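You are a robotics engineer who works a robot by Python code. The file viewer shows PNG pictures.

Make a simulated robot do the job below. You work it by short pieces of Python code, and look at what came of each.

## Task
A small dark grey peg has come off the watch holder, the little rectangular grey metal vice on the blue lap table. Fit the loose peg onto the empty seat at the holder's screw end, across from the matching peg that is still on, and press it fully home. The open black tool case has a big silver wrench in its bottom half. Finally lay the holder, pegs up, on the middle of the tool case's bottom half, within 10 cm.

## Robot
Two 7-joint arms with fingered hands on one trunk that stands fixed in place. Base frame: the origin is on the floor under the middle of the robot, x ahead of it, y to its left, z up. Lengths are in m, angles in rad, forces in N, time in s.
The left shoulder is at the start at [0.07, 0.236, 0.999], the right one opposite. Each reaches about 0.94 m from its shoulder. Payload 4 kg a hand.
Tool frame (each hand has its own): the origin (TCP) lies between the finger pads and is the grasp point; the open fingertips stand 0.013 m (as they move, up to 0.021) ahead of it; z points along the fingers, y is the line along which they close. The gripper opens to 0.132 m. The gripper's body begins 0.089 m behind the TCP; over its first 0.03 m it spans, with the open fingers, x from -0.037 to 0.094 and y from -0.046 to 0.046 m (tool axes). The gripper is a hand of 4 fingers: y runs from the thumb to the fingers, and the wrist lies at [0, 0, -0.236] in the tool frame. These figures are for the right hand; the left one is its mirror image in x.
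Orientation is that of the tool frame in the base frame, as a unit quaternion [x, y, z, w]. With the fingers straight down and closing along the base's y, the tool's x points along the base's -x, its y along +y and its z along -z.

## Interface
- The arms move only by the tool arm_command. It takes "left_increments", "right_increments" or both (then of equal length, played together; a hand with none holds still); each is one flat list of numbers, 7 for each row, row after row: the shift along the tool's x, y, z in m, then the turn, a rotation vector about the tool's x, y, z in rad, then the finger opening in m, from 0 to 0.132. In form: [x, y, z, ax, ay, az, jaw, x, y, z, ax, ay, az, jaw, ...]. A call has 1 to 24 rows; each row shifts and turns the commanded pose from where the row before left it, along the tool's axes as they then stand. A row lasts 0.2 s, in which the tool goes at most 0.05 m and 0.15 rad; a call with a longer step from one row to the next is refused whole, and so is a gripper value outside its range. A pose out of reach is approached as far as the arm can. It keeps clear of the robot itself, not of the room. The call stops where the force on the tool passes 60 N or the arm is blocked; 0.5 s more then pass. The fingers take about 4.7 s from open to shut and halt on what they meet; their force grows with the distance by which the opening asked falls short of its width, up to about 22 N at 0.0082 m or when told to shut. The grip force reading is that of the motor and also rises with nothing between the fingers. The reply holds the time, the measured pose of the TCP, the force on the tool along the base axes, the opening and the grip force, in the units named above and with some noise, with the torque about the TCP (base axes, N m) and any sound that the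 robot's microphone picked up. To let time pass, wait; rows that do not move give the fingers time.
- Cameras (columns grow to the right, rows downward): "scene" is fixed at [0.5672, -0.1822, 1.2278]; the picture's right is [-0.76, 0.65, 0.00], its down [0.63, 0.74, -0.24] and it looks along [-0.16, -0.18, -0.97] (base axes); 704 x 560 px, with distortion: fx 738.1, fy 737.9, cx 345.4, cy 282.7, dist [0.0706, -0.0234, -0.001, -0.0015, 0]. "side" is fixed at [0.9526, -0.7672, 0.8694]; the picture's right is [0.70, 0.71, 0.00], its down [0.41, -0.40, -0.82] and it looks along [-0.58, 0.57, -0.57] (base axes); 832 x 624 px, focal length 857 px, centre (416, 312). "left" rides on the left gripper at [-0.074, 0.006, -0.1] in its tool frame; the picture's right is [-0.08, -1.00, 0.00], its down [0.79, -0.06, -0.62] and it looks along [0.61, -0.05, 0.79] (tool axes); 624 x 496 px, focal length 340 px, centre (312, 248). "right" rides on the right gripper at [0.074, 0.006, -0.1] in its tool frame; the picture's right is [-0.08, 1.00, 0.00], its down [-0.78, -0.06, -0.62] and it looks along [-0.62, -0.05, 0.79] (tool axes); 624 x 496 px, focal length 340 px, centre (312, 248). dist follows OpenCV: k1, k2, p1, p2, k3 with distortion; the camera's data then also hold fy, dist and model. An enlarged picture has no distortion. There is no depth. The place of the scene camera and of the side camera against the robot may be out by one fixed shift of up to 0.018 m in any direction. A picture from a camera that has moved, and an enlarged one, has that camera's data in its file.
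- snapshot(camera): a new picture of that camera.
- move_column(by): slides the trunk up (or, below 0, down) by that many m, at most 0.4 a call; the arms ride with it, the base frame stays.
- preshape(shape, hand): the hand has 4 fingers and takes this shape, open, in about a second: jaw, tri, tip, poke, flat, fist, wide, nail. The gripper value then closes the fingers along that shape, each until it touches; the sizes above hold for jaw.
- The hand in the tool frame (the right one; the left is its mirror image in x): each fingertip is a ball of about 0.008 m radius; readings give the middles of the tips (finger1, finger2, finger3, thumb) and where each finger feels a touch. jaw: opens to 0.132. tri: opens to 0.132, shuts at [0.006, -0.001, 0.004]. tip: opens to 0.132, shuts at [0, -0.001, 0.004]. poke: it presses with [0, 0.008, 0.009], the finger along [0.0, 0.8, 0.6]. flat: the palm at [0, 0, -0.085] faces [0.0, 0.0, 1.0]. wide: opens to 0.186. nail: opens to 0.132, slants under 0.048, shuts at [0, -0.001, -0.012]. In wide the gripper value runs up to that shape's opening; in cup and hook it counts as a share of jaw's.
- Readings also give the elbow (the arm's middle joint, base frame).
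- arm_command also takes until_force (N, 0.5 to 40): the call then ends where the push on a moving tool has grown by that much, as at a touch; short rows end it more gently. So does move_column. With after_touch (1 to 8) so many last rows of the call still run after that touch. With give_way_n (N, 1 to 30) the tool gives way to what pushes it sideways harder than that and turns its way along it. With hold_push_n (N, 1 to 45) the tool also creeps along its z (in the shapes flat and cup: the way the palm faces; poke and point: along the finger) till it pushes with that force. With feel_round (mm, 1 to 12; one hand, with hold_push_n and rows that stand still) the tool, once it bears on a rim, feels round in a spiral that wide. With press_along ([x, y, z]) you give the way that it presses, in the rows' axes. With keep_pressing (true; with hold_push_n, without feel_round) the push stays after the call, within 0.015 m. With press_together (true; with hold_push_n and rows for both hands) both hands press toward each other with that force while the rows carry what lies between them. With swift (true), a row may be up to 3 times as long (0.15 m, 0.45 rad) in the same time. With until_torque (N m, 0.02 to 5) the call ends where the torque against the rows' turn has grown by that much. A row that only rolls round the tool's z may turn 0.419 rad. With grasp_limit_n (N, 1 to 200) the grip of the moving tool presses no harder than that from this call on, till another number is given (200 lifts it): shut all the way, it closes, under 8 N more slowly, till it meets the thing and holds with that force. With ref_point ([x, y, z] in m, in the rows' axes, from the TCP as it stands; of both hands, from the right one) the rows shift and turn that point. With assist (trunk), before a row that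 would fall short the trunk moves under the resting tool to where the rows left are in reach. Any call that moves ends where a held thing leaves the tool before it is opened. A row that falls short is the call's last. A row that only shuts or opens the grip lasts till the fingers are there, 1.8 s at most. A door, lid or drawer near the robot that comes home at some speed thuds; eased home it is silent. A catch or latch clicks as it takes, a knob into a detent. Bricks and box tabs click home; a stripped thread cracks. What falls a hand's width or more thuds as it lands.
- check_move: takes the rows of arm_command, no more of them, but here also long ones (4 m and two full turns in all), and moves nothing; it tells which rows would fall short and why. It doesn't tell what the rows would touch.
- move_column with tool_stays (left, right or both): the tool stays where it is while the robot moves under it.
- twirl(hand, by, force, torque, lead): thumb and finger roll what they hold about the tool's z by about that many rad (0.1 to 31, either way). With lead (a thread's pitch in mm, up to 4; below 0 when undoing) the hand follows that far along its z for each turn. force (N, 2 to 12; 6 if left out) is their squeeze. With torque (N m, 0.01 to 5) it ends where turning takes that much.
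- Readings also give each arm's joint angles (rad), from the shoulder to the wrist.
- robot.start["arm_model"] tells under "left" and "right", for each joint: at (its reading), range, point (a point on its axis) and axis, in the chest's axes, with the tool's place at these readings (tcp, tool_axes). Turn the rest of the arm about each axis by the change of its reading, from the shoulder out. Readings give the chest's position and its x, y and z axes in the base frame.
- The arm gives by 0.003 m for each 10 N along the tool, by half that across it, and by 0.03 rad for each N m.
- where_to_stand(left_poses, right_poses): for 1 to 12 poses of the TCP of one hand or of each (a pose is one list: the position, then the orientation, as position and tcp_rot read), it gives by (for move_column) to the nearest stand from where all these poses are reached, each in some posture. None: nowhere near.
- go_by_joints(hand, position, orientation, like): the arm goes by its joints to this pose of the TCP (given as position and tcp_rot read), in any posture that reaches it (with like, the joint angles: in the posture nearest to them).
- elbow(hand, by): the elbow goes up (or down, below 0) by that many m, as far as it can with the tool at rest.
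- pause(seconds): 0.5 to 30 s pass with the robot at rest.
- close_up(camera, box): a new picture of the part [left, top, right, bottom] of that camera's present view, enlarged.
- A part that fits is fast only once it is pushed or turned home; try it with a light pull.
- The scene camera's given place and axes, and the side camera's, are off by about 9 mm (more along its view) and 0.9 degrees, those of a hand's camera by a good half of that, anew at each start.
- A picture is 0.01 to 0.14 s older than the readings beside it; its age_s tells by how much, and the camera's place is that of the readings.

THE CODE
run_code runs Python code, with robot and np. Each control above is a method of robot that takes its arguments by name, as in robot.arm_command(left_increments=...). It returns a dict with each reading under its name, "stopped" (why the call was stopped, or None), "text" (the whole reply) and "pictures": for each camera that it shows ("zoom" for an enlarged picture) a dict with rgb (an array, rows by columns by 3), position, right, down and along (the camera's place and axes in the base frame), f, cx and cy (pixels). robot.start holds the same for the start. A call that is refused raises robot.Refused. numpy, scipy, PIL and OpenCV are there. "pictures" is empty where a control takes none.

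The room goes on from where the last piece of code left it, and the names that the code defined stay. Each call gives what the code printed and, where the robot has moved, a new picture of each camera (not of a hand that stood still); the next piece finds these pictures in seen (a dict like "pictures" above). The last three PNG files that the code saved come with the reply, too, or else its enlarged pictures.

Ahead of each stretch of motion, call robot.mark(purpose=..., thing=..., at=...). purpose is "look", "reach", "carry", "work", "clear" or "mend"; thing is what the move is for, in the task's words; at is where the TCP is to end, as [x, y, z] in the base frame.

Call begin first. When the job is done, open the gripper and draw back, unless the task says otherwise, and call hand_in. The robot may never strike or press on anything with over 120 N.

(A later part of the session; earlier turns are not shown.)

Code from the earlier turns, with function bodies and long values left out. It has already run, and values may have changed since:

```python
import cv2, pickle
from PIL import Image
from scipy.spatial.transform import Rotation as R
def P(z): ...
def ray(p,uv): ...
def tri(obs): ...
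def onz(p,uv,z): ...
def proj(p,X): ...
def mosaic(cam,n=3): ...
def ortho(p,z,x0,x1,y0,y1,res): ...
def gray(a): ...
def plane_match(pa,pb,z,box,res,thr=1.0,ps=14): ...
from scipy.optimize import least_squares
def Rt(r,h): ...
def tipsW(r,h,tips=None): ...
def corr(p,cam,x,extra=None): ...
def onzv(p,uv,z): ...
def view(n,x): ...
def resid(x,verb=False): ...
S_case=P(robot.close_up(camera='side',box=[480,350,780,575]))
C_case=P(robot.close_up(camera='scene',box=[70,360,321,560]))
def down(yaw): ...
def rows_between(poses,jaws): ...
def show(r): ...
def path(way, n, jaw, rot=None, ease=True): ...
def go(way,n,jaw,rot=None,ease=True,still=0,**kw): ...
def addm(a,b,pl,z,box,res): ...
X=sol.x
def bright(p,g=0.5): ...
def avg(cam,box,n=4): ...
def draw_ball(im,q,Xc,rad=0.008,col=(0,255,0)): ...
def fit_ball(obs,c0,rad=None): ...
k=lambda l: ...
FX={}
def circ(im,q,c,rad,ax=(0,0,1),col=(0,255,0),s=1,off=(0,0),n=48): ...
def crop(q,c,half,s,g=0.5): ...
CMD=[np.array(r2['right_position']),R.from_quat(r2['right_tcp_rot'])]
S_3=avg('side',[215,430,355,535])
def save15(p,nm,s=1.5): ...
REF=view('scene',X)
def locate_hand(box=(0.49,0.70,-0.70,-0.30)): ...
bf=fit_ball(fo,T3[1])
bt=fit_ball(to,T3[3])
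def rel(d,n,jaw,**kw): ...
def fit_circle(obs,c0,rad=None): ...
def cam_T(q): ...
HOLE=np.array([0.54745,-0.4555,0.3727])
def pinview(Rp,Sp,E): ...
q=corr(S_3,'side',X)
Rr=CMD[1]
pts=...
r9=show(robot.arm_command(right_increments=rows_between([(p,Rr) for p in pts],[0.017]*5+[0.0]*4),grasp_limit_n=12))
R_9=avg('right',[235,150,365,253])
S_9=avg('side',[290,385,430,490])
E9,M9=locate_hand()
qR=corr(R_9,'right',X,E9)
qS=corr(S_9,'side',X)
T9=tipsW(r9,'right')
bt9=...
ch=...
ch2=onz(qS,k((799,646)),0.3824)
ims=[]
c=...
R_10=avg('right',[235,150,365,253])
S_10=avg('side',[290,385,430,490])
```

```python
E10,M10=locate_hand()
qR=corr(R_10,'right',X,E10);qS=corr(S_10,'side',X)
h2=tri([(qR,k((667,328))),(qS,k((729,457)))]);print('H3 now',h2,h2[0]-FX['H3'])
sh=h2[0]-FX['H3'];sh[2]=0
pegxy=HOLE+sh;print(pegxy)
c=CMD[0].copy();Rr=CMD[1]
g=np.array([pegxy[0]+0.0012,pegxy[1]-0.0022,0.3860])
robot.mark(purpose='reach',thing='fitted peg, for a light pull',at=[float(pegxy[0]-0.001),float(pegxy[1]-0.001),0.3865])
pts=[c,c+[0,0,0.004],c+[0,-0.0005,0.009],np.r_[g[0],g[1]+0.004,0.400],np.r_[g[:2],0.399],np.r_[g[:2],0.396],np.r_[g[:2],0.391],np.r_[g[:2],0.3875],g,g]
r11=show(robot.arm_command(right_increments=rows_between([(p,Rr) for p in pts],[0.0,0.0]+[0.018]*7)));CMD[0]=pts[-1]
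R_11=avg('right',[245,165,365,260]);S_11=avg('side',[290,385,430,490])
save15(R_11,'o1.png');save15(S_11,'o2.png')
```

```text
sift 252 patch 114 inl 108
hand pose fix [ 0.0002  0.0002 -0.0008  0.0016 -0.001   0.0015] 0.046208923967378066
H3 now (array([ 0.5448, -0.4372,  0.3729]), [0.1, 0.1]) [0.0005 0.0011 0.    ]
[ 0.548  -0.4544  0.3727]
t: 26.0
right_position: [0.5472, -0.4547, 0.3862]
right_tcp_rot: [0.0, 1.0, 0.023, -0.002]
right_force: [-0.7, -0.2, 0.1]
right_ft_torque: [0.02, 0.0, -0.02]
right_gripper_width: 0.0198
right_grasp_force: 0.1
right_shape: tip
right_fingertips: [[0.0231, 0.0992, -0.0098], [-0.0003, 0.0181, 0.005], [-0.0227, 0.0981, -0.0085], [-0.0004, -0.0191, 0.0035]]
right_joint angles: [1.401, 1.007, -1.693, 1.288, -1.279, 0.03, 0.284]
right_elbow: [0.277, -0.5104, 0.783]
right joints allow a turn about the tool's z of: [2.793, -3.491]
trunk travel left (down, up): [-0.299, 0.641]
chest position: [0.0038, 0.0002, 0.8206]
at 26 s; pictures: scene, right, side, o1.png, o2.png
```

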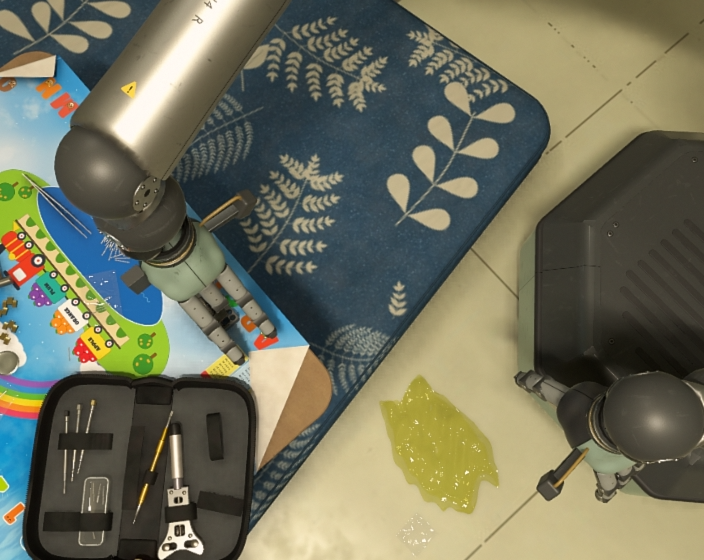

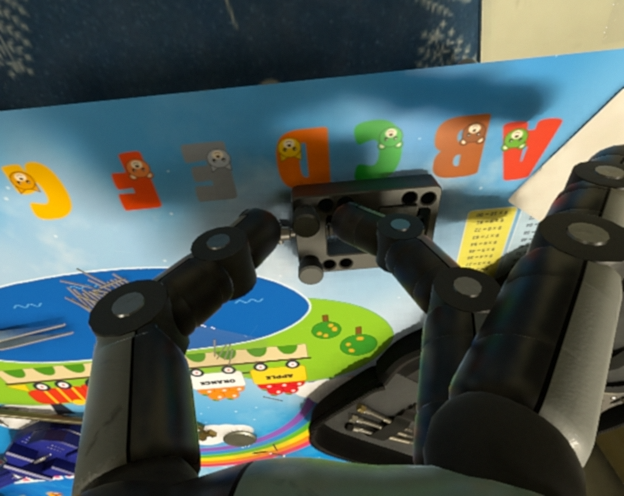

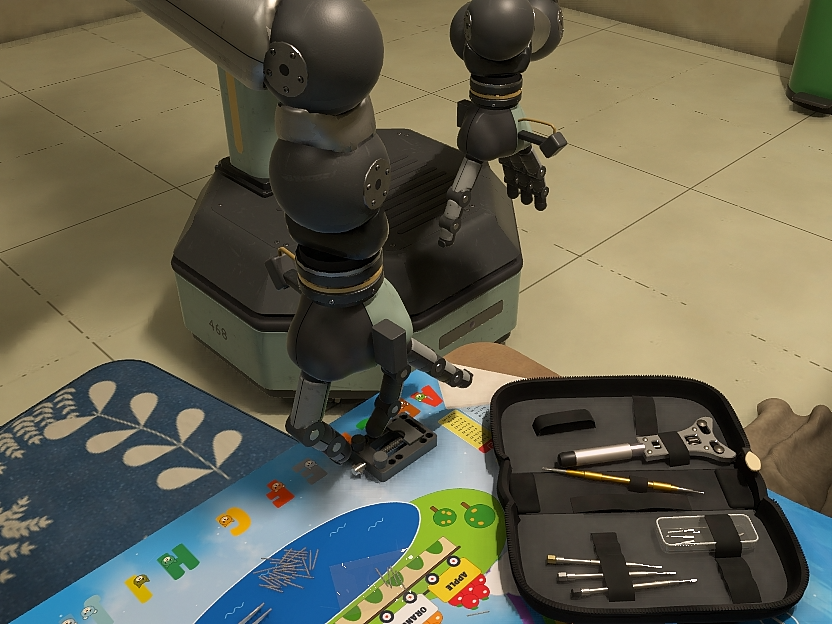

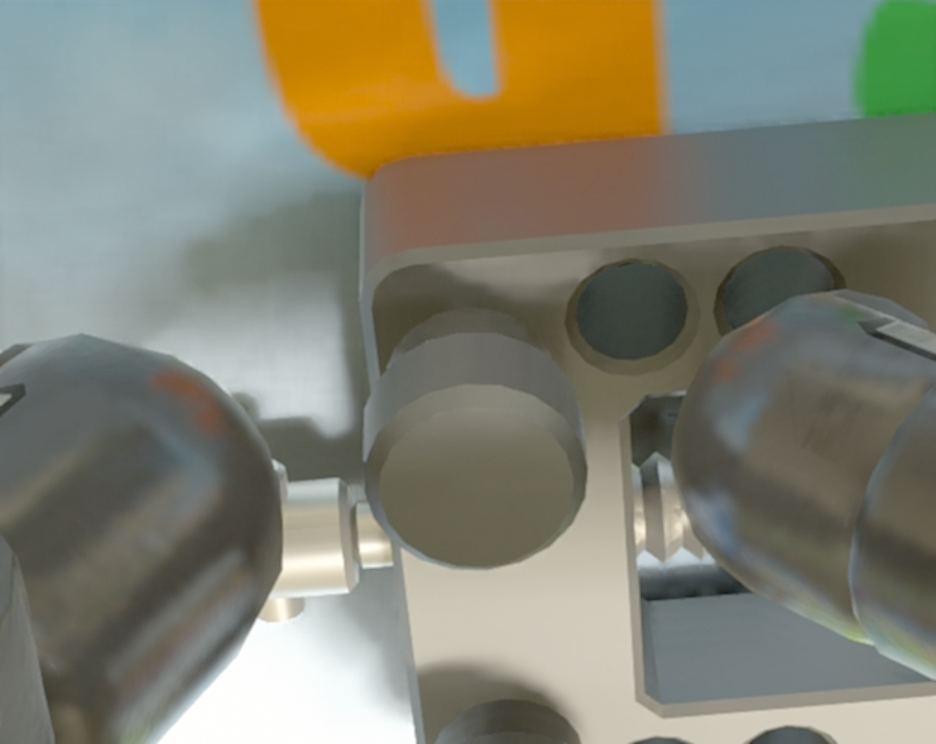

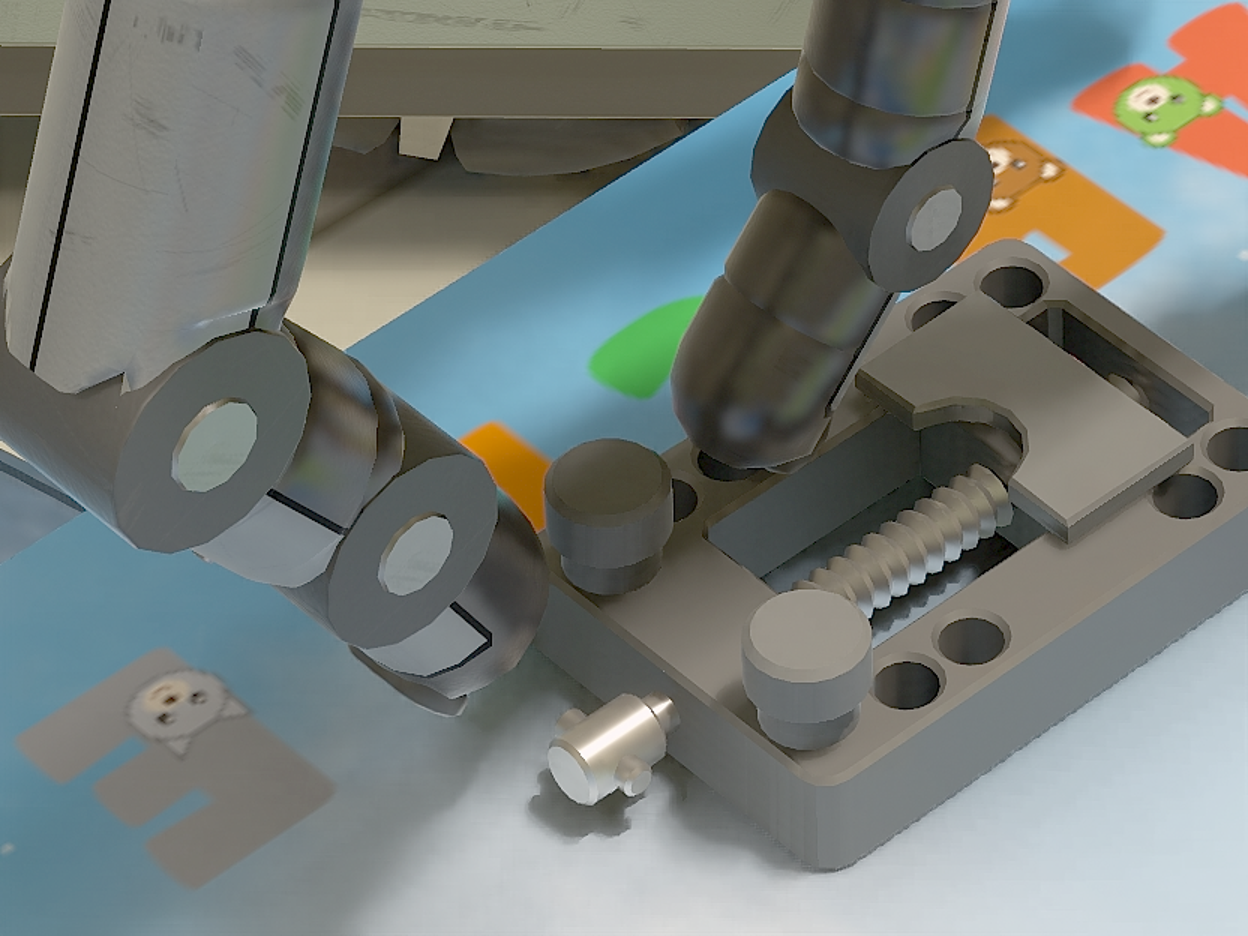

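```python
E11,M11=locate_hand()
qR=corr(R_11,'right',X,E11);qS=corr(S_11,'side',X)
print('peg top',tri([(qR,k((477,487))),(qS,k((608,477)))]),'fixed',FX['fix'])
robot.mark(purpose='work',thing='fitted peg, light pull',at=[0.5472,-0.4547,0.390])
c=CMD[0].copy();Rr=CMD[1]
pts=[c]+[c+[0,0,z] for z in (-0.0005,-0.0005,-0.0005,0.0005,0.002,0.0035,0.0035,0.0035,0.0035)]
r12=show(robot.arm_command(right_increments=rows_between([(p,Rr) for p in pts],[0.0]*9),grasp_limit_n=7));CMD[0]=pts[-1]
R_12=avg('right',[245,165,365,260]);S_12=avg('side',[290,385,430,490])
save15(R_12,'o1.png');save15(S_12,'o2.png')
```

```text
sift 253 patch 105 inl 96
hand pose fix [ 0.0009  0.0004  0.0007  0.0009 -0.0002 -0.0002] 0.043706442899341266
peg top (array([ 0.5476, -0.4541,  0.3835]), [0.0, 0.0]) fixed [ 0.5742 -0.4552  0.383 ]
t: 28.6
right_position: [0.546, -0.4542, 0.3899]
right_tcp_rot: [0.0, 1.0, 0.023, -0.002]
right_force: [0.2, -0.4, -0.4]
right_mean force: [-0.2, -0.23, -0.42]
right_ft_torque: [-0.02, -0.01, 0.01]
right_gripper_width: 0.0066
right_grasp_force: 7.1
right_shape: tip
right_fingertips: [[0.0229, 0.081, 0.0033], [-0.0004, 0.0111, 0.0054], [-0.0227, 0.0781, 0.0026], [0.0004, -0.0132, 0.0033]]
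right_touch: [-, [0.0011, 0.0053, 0.0047], -, [0.0004, -0.0054, 0.0039]]
right_joint angles: [1.408, 1.011, -1.689, 1.293, -1.288, 0.03, 0.286]
right_elbow: [0.2758, -0.51, 0.7835]
right joints allow a turn about the tool's z of: [2.793, -3.491]
trunk travel left (down, up): [-0.299, 0.641]
chest position: [0.0038, 0.0002, 0.8206]
at 29 s; pictures: scene, right, side, o1.png, o2.png
```

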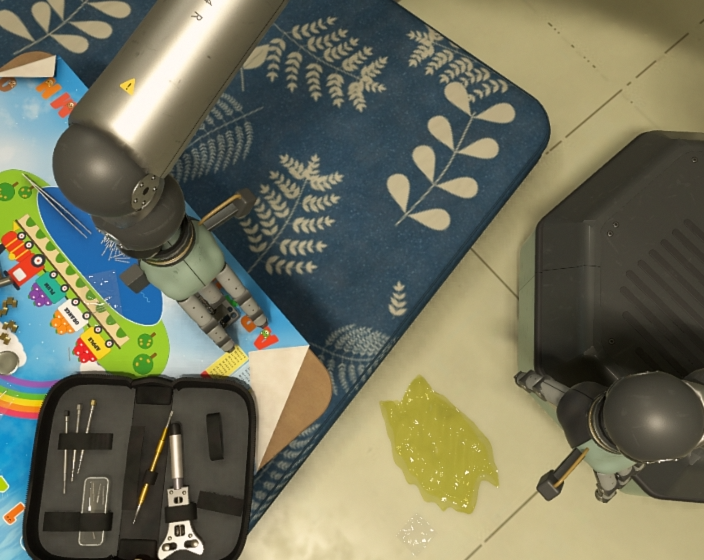

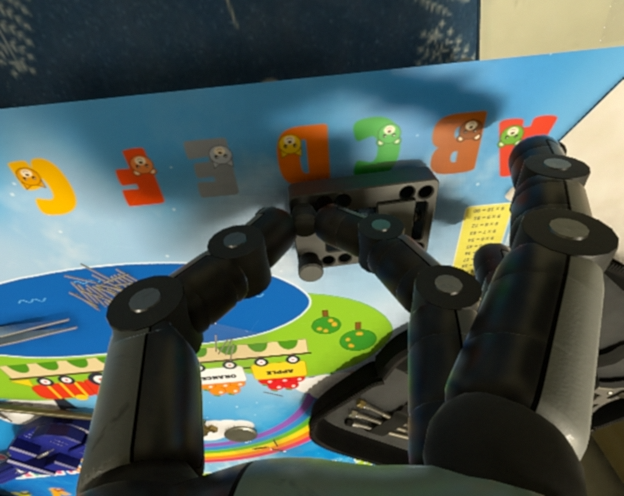

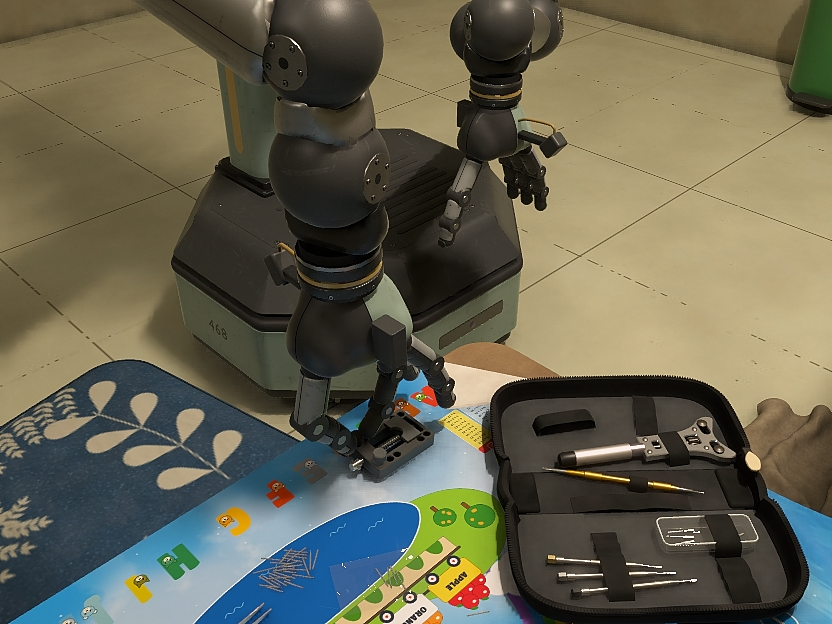

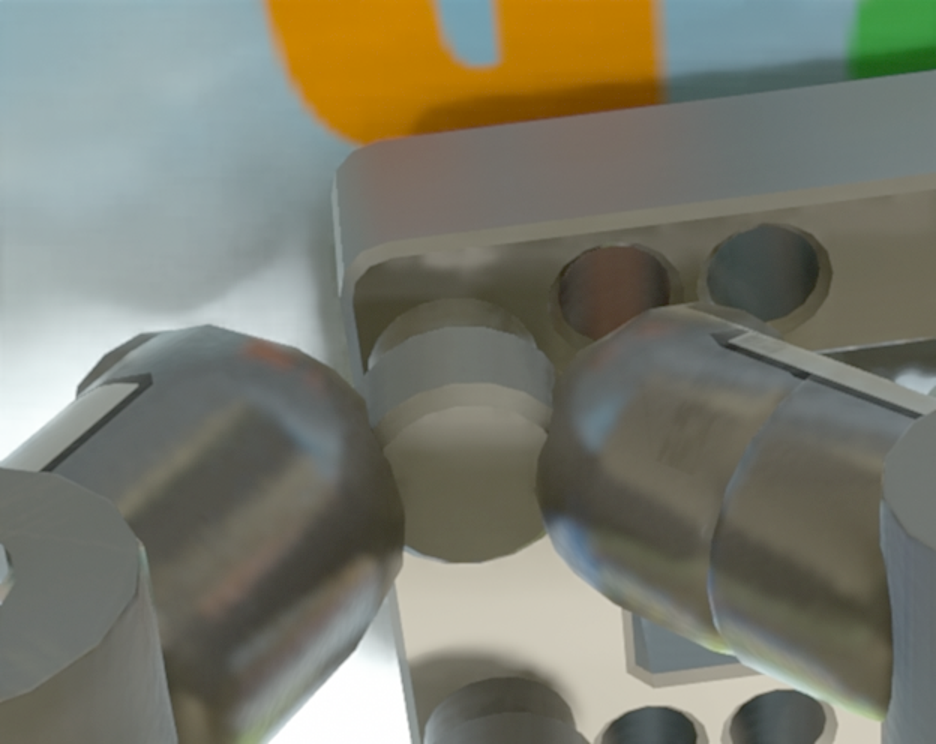

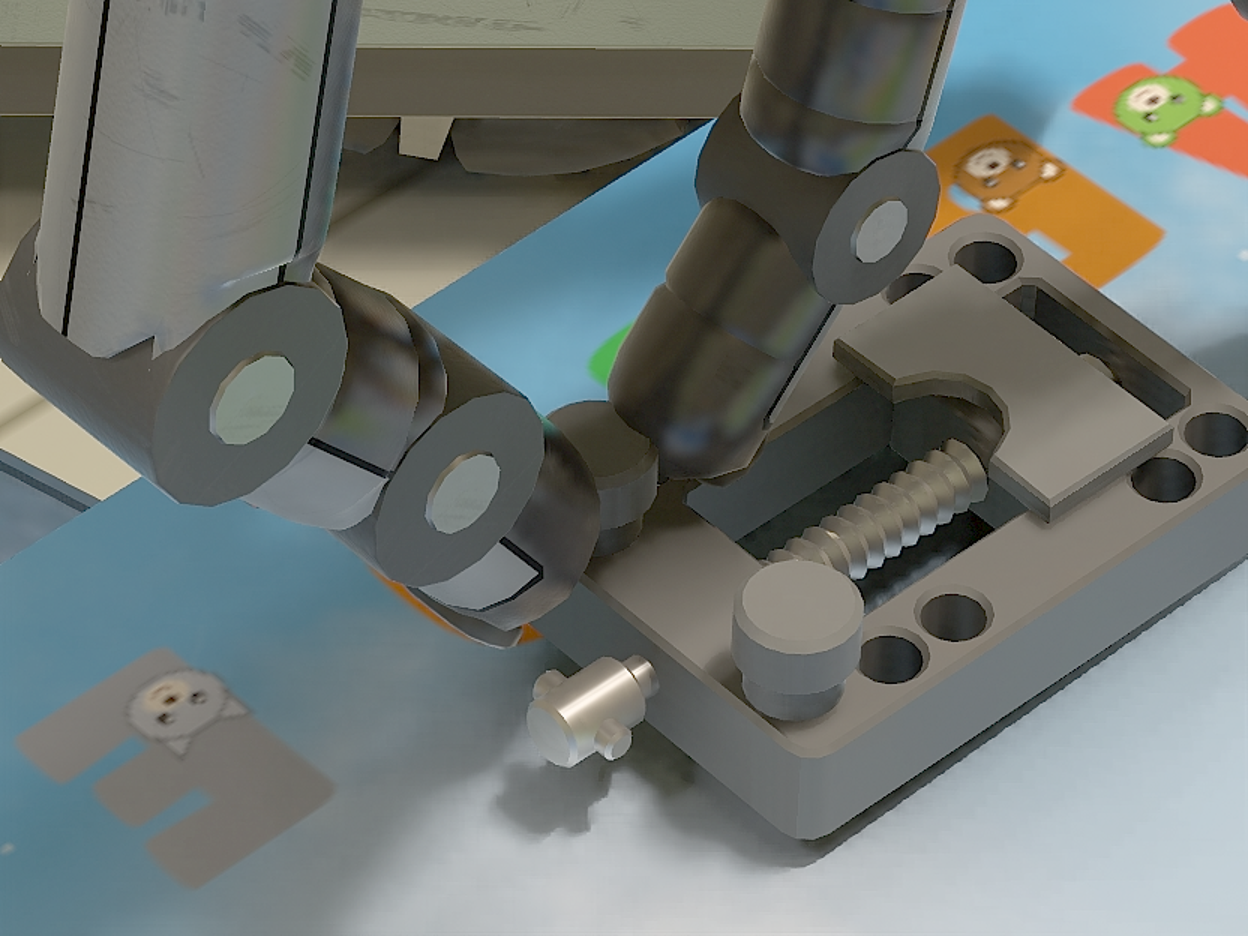

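```python
cc=corr(C_case,'scene',X);sc=corr(S_case,'side',X)
a=onz(sc,(90,341),0.3672);b=onz(sc,(700,330),0.3672);U=(b-a)/np.linalg.norm(b-a);V=np.array([-U[1],U[0],0]);print(a,b,U,V,np.degrees(np.arctan2(U[1],U[0])))
O=a.copy()
def ortho_uv(p,z,res=0.00025,u0=-0.025,u1=0.225,v0=-0.03,v1=0.12,g=0.55):
    us=np.arange(u0,u1,res);vs=np.arange(v1,v0,-res);UU,VV=np.meshgrid(us,vs)
    W=O+UU[...,None]*U+VV[...,None]*V;W[...,2]=z;D=W-p['position'];d=D@p['along']
    im=cv2.remap(bright(p,g),(p['cx']+p['f']*(D@p['right'])/d).astype(np.float32),(p['cy']+p['f']*(D@p['down'])/d).astype(np.float32),cv2.INTER_CUBIC)
    for u in np.arange(0,0.221,0.02):
        for v in np.arange(-0.02,0.121,0.02): cv2.circle(im,(int((u-u0)/res),int((v1-v)/res)),2,(255,255,0),-1)
        cv2.putText(im,'%d'%round(u*1000),(int((u-u0)/res),14),0,0.5,(255,0,255),1)
    for v in np.arange(-0.02,0.121,0.02): cv2.putText(im,'%d'%round(v*1000),(0,int((v1-v)/res)),0,0.5,(255,0,255),1)
    return im
Image.fromarray(np.vstack([ortho_uv(cc,0.3672),ortho_uv(sc,0.3672)])).save('o1.png')
Image.fromarray(np.vstack([ortho_uv(cc,0.386),ortho_uv(sc,0.386)])).save('o2.png')
Sz=avg('side',[520,370,700,505]);save15(Sz,'o3.png')
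```

```text
[ 0.6503 -0.3815  0.3672] [ 0.771  -0.2524  0.3672] [0.683  0.7304 0.    ] [-0.7304  0.683   0.    ] 46.92062511451238
at 29 s; pictures: o1.png, o2.png, o3.png
```

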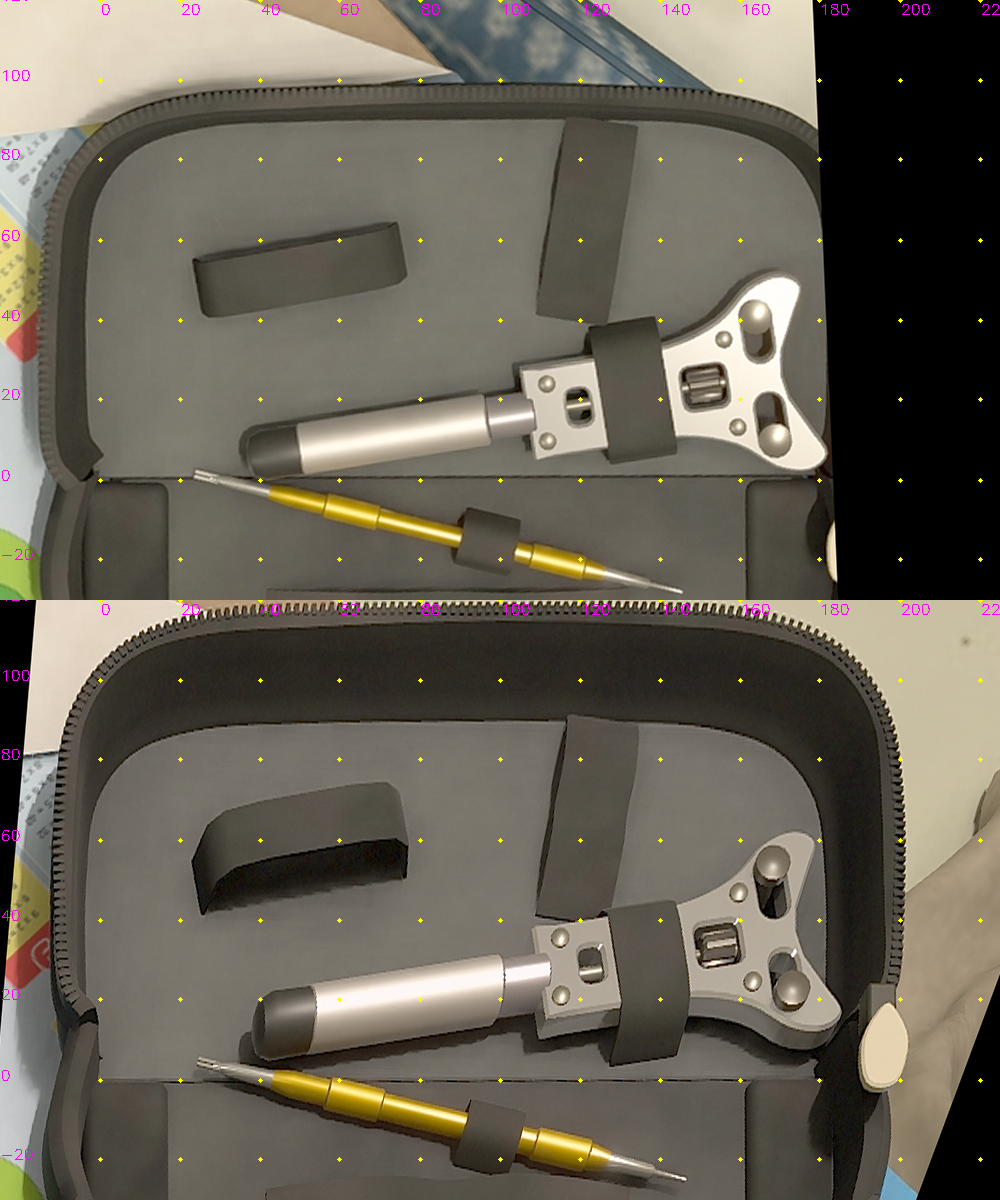

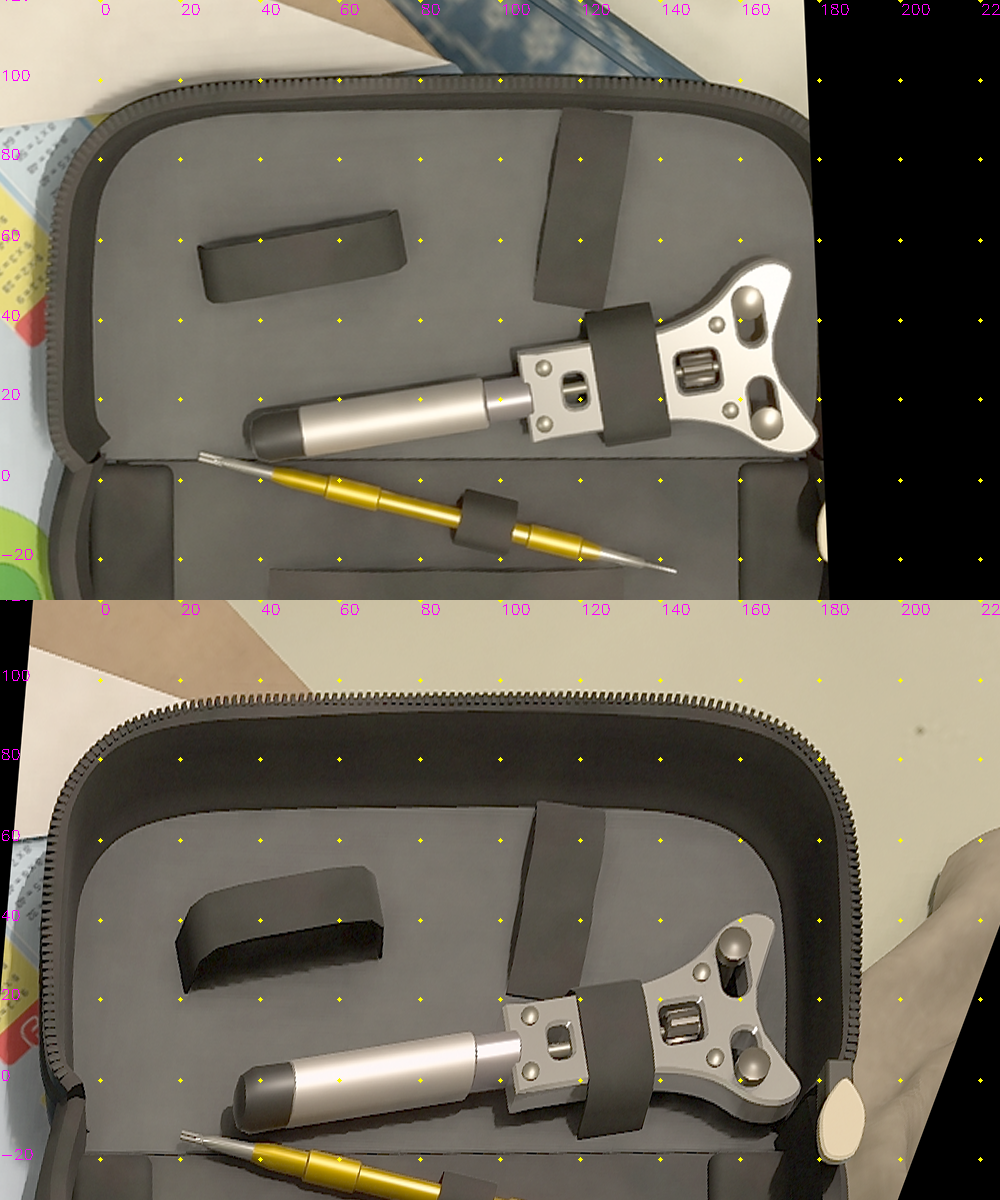

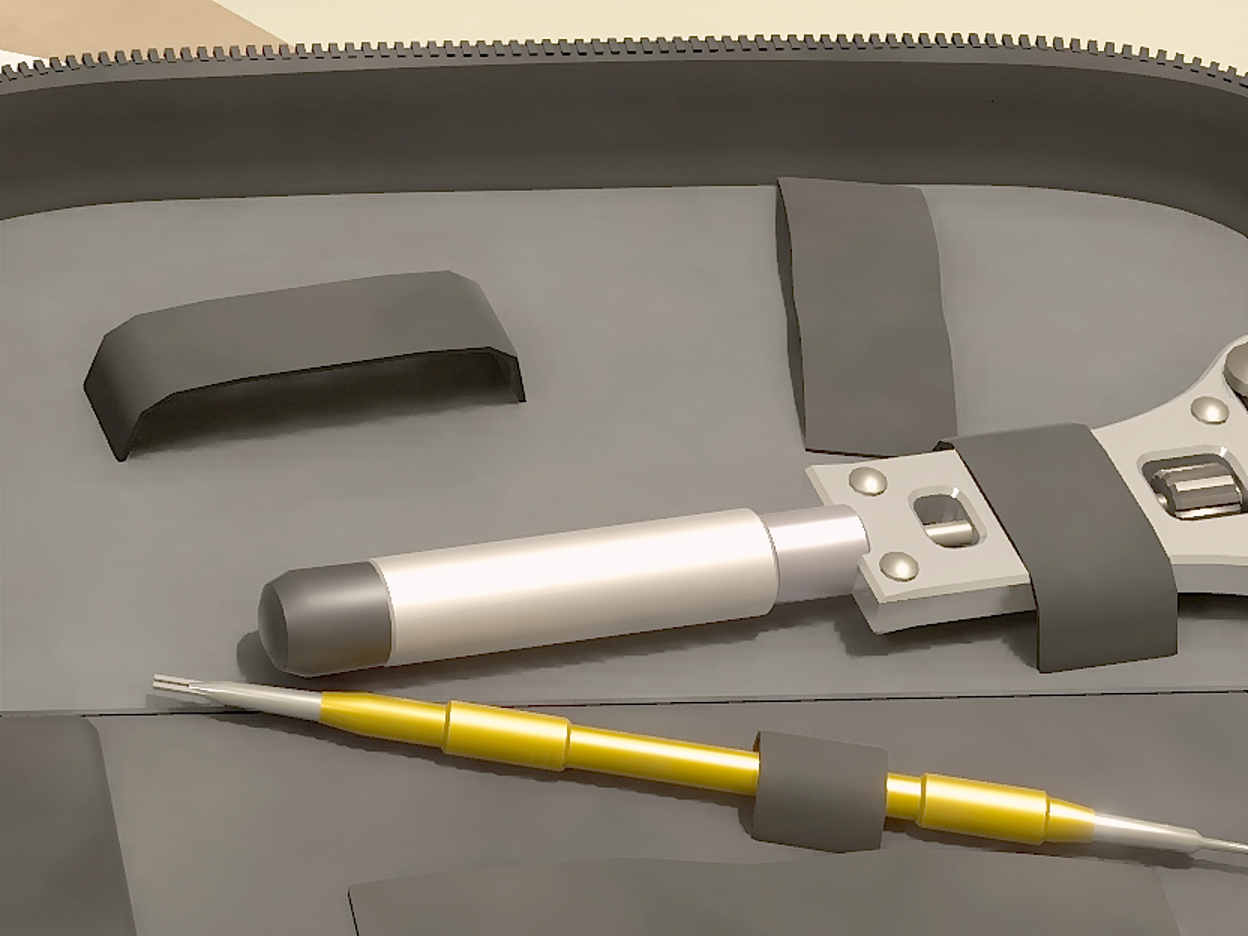

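```python
c=CMD[0].copy();Rr=CMD[1]
robot.mark(purpose='reach',thing='watch holder',at=[0.547,-0.4295,0.376])
poses=[(c,Rr)]+[(c+[0,0,z],Rr) for z in (-0.002,-0.004,-0.004,-0.004)];jaws=[0,0,0,0.022]
dR=R.from_euler('z',-0.05)*R.from_euler('x',-0.04)
n=11
for i in range(1,n+1):
    a=i/n;poses.append((c+[0,0.0252*a,-0.004+0.0065*min(1,a*2.5)],R.from_rotvec(dR.as_rotvec()*a)*Rr));jaws.append(0.022+0.054*a)
r13=show(robot.arm_command(right_increments=rows_between(poses,jaws)));CMD[0],CMD[1]=poses[-1]
R_13=avg('right',[180,100,440,307]);S_13=avg('side',[300,375,480,510])
E13,M13=locate_hand()
save15(R_13,'o1.png',2);save15(S_13,'o2.png')
```

```text
t: 33.1
right_position: [0.5474, -0.43, 0.3928]
right_tcp_rot: [0.024, 1.0, 0.005, 0.001]
right_force: [-0.4, -0.1, -0.3]
right_ft_torque: [0.0, 0.0, -0.04]
right_gripper_width: 0.0705
right_grasp_force: 0.1
right_shape: tip
right_fingertips: [[0.0222, 0.1028, -0.0122], [-0.0004, 0.0426, 0.0066], [-0.0227, 0.1017, -0.0122], [-0.0006, -0.0446, 0.0038]]
right_joint angles: [1.403, 0.99, -1.67, 1.374, -1.311, -0.038, 0.431]
right_elbow: [0.2819, -0.5095, 0.7811]
right joints allow a turn about the tool's z of: [2.618, -3.665]
trunk travel left (down, up): [-0.299, 0.641]
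chest position: [0.0038, 0.0003, 0.8206]
sift 191 patch 80 inl 78
hand pose fix [-0.0001 -0.0001  0.0009  0.0012 -0.001   0.0007] 0.04683386171795629
at 33 s; pictures: scene, right, side, o1.png, o2.png
```

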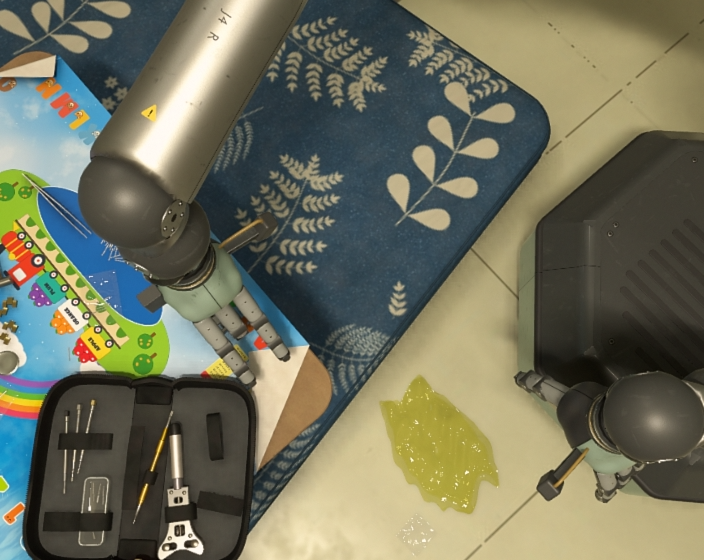

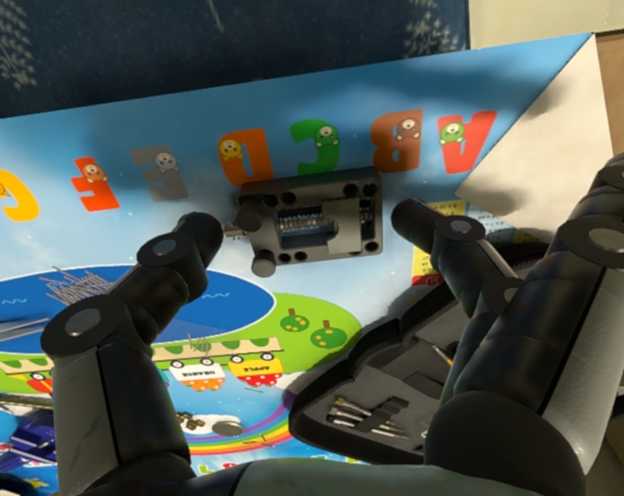

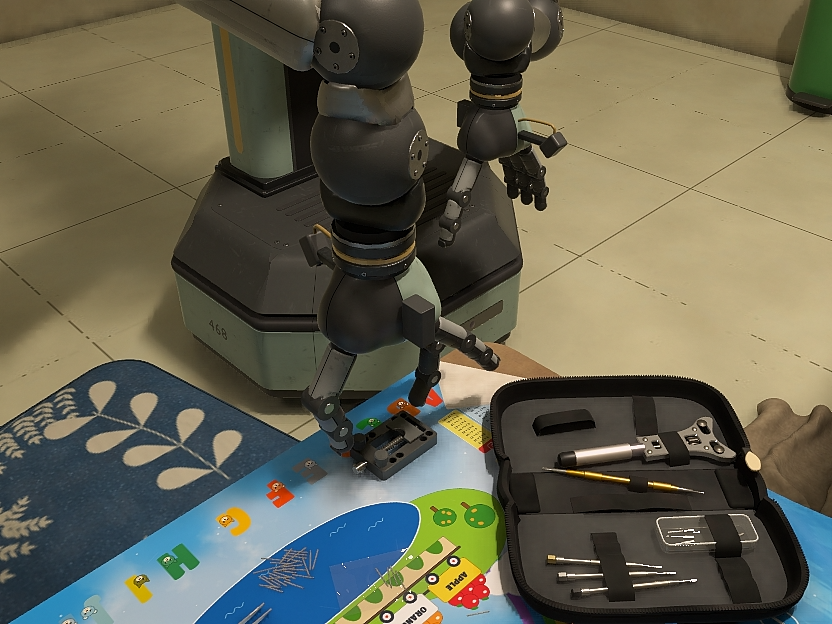

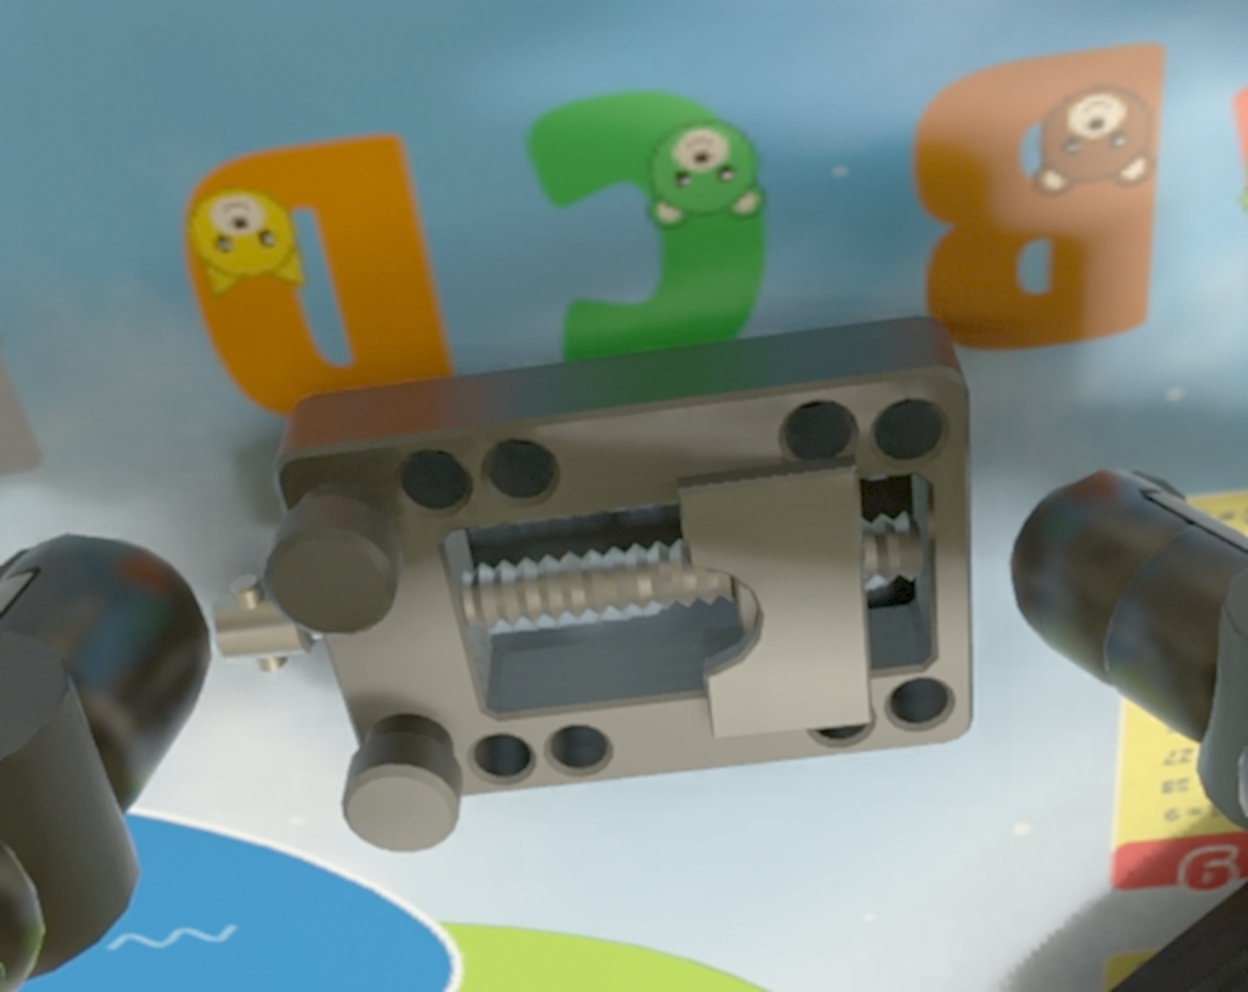

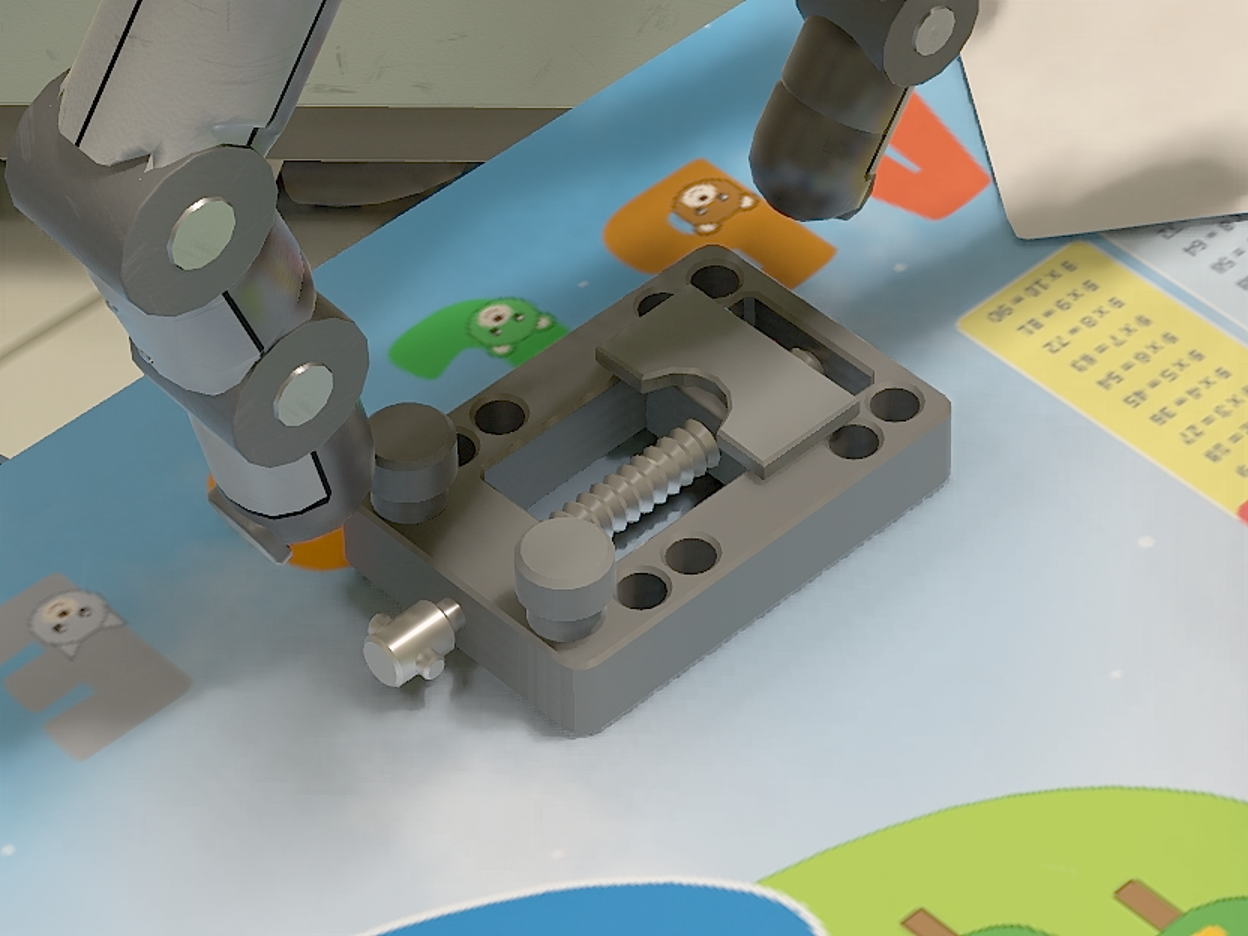

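```python
qR=corr(R_13,'right',X,E13);qS=corr(S_13,'side',X)
k2=lambda l:(np.array(l)+0.5)/2-0.5
H13={}
for n,a,b in [('H3',(520,471),(499,414)),('H5',(908,431),(715,279)),('G5',(920,704),(895,403)),('G2',(503,759),(643,589)),('G3',(579,750),(692,553)),('fix',(402,810),(564,548)),('peg',(331,584),(412,432)),('pinN',(245,586),(378,621)),('pinF',(272,664),(433,667))]:
    H13[n],e=tri([(qR,k2(a)),(qS,k(b))]);print(n,H13[n],e)
T13=tipsW(r13,'right')
bf13=fit_ball([(qR,k2([(1012,570),(1016,535),(1035,503),(1065,485),(1100,471),(1022,605)])),(qS,k([(750,155),(754,182),(770,205),(797,219),(825,218),(754,130)]))],T13[1],0.0078)
bt13=fit_ball([(qR,k2([(75,535),(125,541),(170,568),(200,605),(210,645)])),(qS,k([(375,455),(368,490),(352,515),(325,535),(295,544)]))],T13[3],0.0099)
print(bf13,bt13,T13)
def grid_ortho(q,z,x0,x1,y0,y1,res):
    p=dict(q);p['rgb']=bright(q);im=ortho(p,z,x0,x1,y0,y1,res).copy()
    for x in np.arange(np.ceil(x0*100)/100,x1,0.01):
        cv2.putText(im,'%.2f'%x,(0,int((x-x0)/res)),0,0.45,(255,0,255),1)
        for y in np.arange(np.ceil(y0*100)/100,y1,0.01):
            cv2.circle(im,(int(round((y-y0)/res)),int(round((x-x0)/res))),1,(255,255,0),-1);cv2.putText(im,'%.2f'%y,(int((y-y0)/res),12),0,0.45,(255,0,255),1)
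    return im
Image.fromarray(grid_ortho(qR,0.3722,0.53,0.59,-0.48,-0.39,0.0001)).save('o1.png')
Image.fromarray(grid_ortho(REF,0.389,0.54,0.64,-0.40,-0.28,0.00015)).save('o2.png')
```

```text
H3 [ 0.5435 -0.436   0.3729] [0.0, 0.0]
H5 [ 0.5442 -0.4009  0.3728] [0.1, 0.1]
G5 [ 0.5754 -0.4007  0.3729] [0.0, 0.0]
G2 [ 0.5769 -0.4436  0.3729] [0.0, 0.0]
G3 [ 0.5767 -0.4356  0.373 ] [0.1, 0.1]
fix [ 0.5735 -0.4525  0.3832] [0.0, 0.0]
peg [ 0.5468 -0.4526  0.3832] [0.3, 0.3]
pinN [ 0.5555 -0.4659  0.368 ] [0.0, 0.0]
pinF [ 0.5653 -0.4659  0.3677] [0.0, 0.0]
(array([ 0.5494, -0.3878,  0.3887,  0.008 ]), np.float64(0.8255339317495031)) (array([ 0.5466, -0.4715,  0.3912,  0.008 ]), np.float64(0.6015658260940661)) [[ 0.5301 -0.3264  0.406 ]
 [ 0.5499 -0.3874  0.3866]
 [ 0.5749 -0.3296  0.4061]
 [ 0.5459 -0.4745  0.3886]]
at 33 s; pictures: o1.png, o2.png
```

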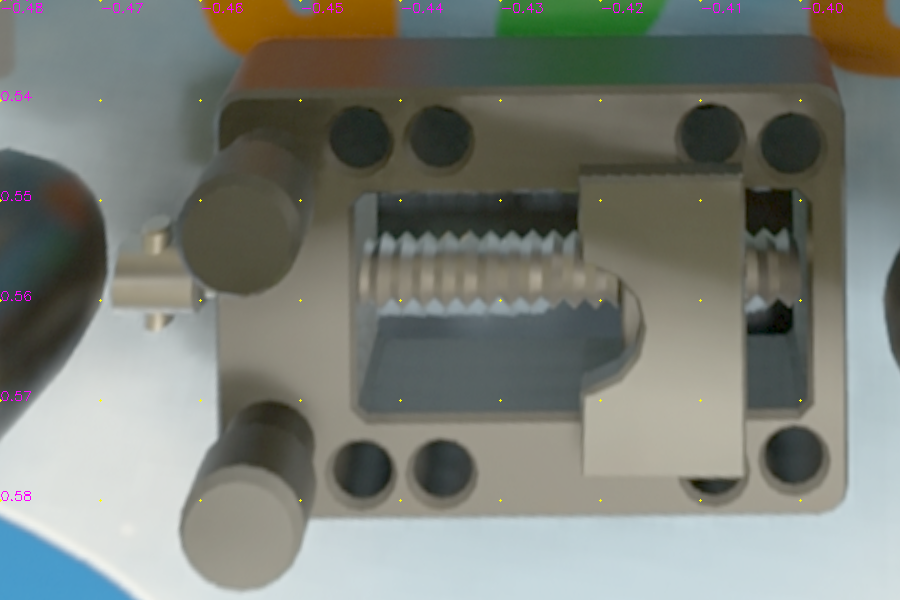

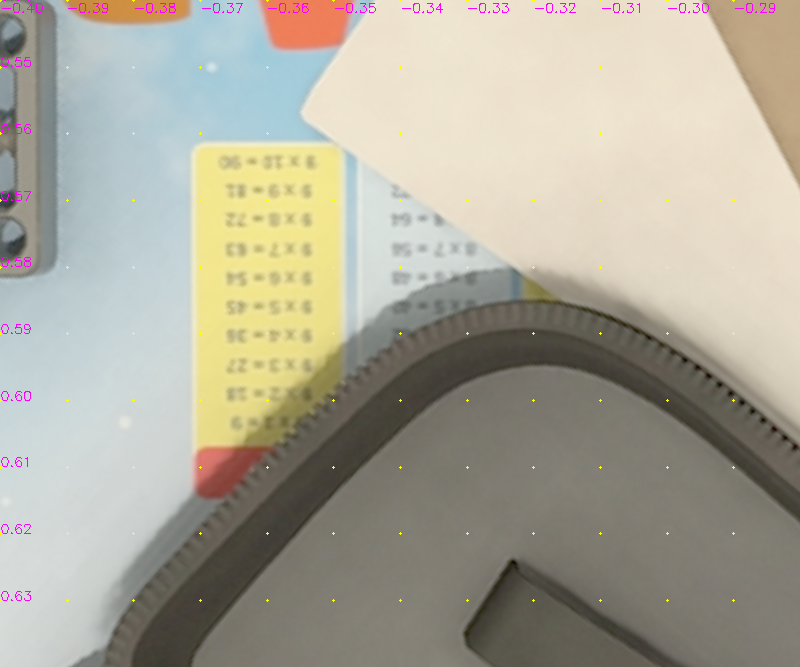

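```python
def ball_x(q,pts,x,c0,rad):
    rs=[ray(q,uv) for uv in pts]
    s=least_squares(lambda v:[np.linalg.norm(np.cross(np.r_[x,v]-o,d))-rad for o,d in rs],c0[1:],x_scale=0.001);return np.r_[x,s.x]
f_=ball_x(qR,k2([(1012,570),(1016,535),(1035,503),(1065,485),(1100,471),(1022,605)]),0.550,T13[1],0.0078)
t_=ball_x(qR,k2([(75,535),(125,541),(170,568),(200,605),(210,645)]),0.546,T13[3],0.0099)
mid=(f_[1]-0.0078+t_[1]+0.0099)/2;print(f_,t_,mid)
dy=float(np.clip(-0.42685-mid,0.001,0.004));print(dy)
c=CMD[0].copy()
robot.mark(purpose='reach',thing='watch holder',at=[0.546,-0.427,0.376])
r14=go([c+[-0.0014,dy*0.9,-0.006],c+[-0.0015,dy,-0.017]],7,0.073,rot=R.from_euler('x',0.01)*CMD[1],until_force=3)
R_14=avg('right',[180,120,440,327]);S_14=avg('side',[300,375,480,510])
E14,M14=locate_hand()
save15(R_14,'o1.png',2);save15(S_14,'o2.png')
```

```text
[ 0.55   -0.3868  0.3885] [ 0.546  -0.4726  0.3905] -0.42863312856535707
0.0017831285653570617
t: 34.8
right_position: [0.5469, -0.4268, 0.3761]
right_tcp_rot: [0.024, 1.0, 0.005, 0.001]
right_force: [-0.4, -0.1, 0.9]
right_ft_torque: [-0.02, 0.03, -0.01]
right_gripper_width: 0.0755
right_grasp_force: 0.0
right_shape: tip
right_fingertips: [[0.0222, 0.1028, -0.0122], [0.0, 0.0447, 0.0054], [-0.0227, 0.1017, -0.0122], [-0.0004, -0.0472, 0.0038]]
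right_joint angles: [1.37, 0.979, -1.676, 1.36, -1.276, -0.047, 0.428]
right_elbow: [0.284, -0.5068, 0.7736]
right joints allow a turn about the tool's z of: [2.618, -3.665]
trunk travel left (down, up): [-0.299, 0.641]
chest position: [0.0038, 0.0003, 0.8206]
cmd [ 0.5477 -0.4296  0.375 ] err mm [-0.7893  2.8137  1.1   ]
sift 159 patch 75 inl 73
hand pose fix [-0.0006  0.0018  0.0004  0.0002 -0.      0.0009] 0.03735909242605956
at 35 s; pictures: scene, right, side, o1.png, o2.png
```

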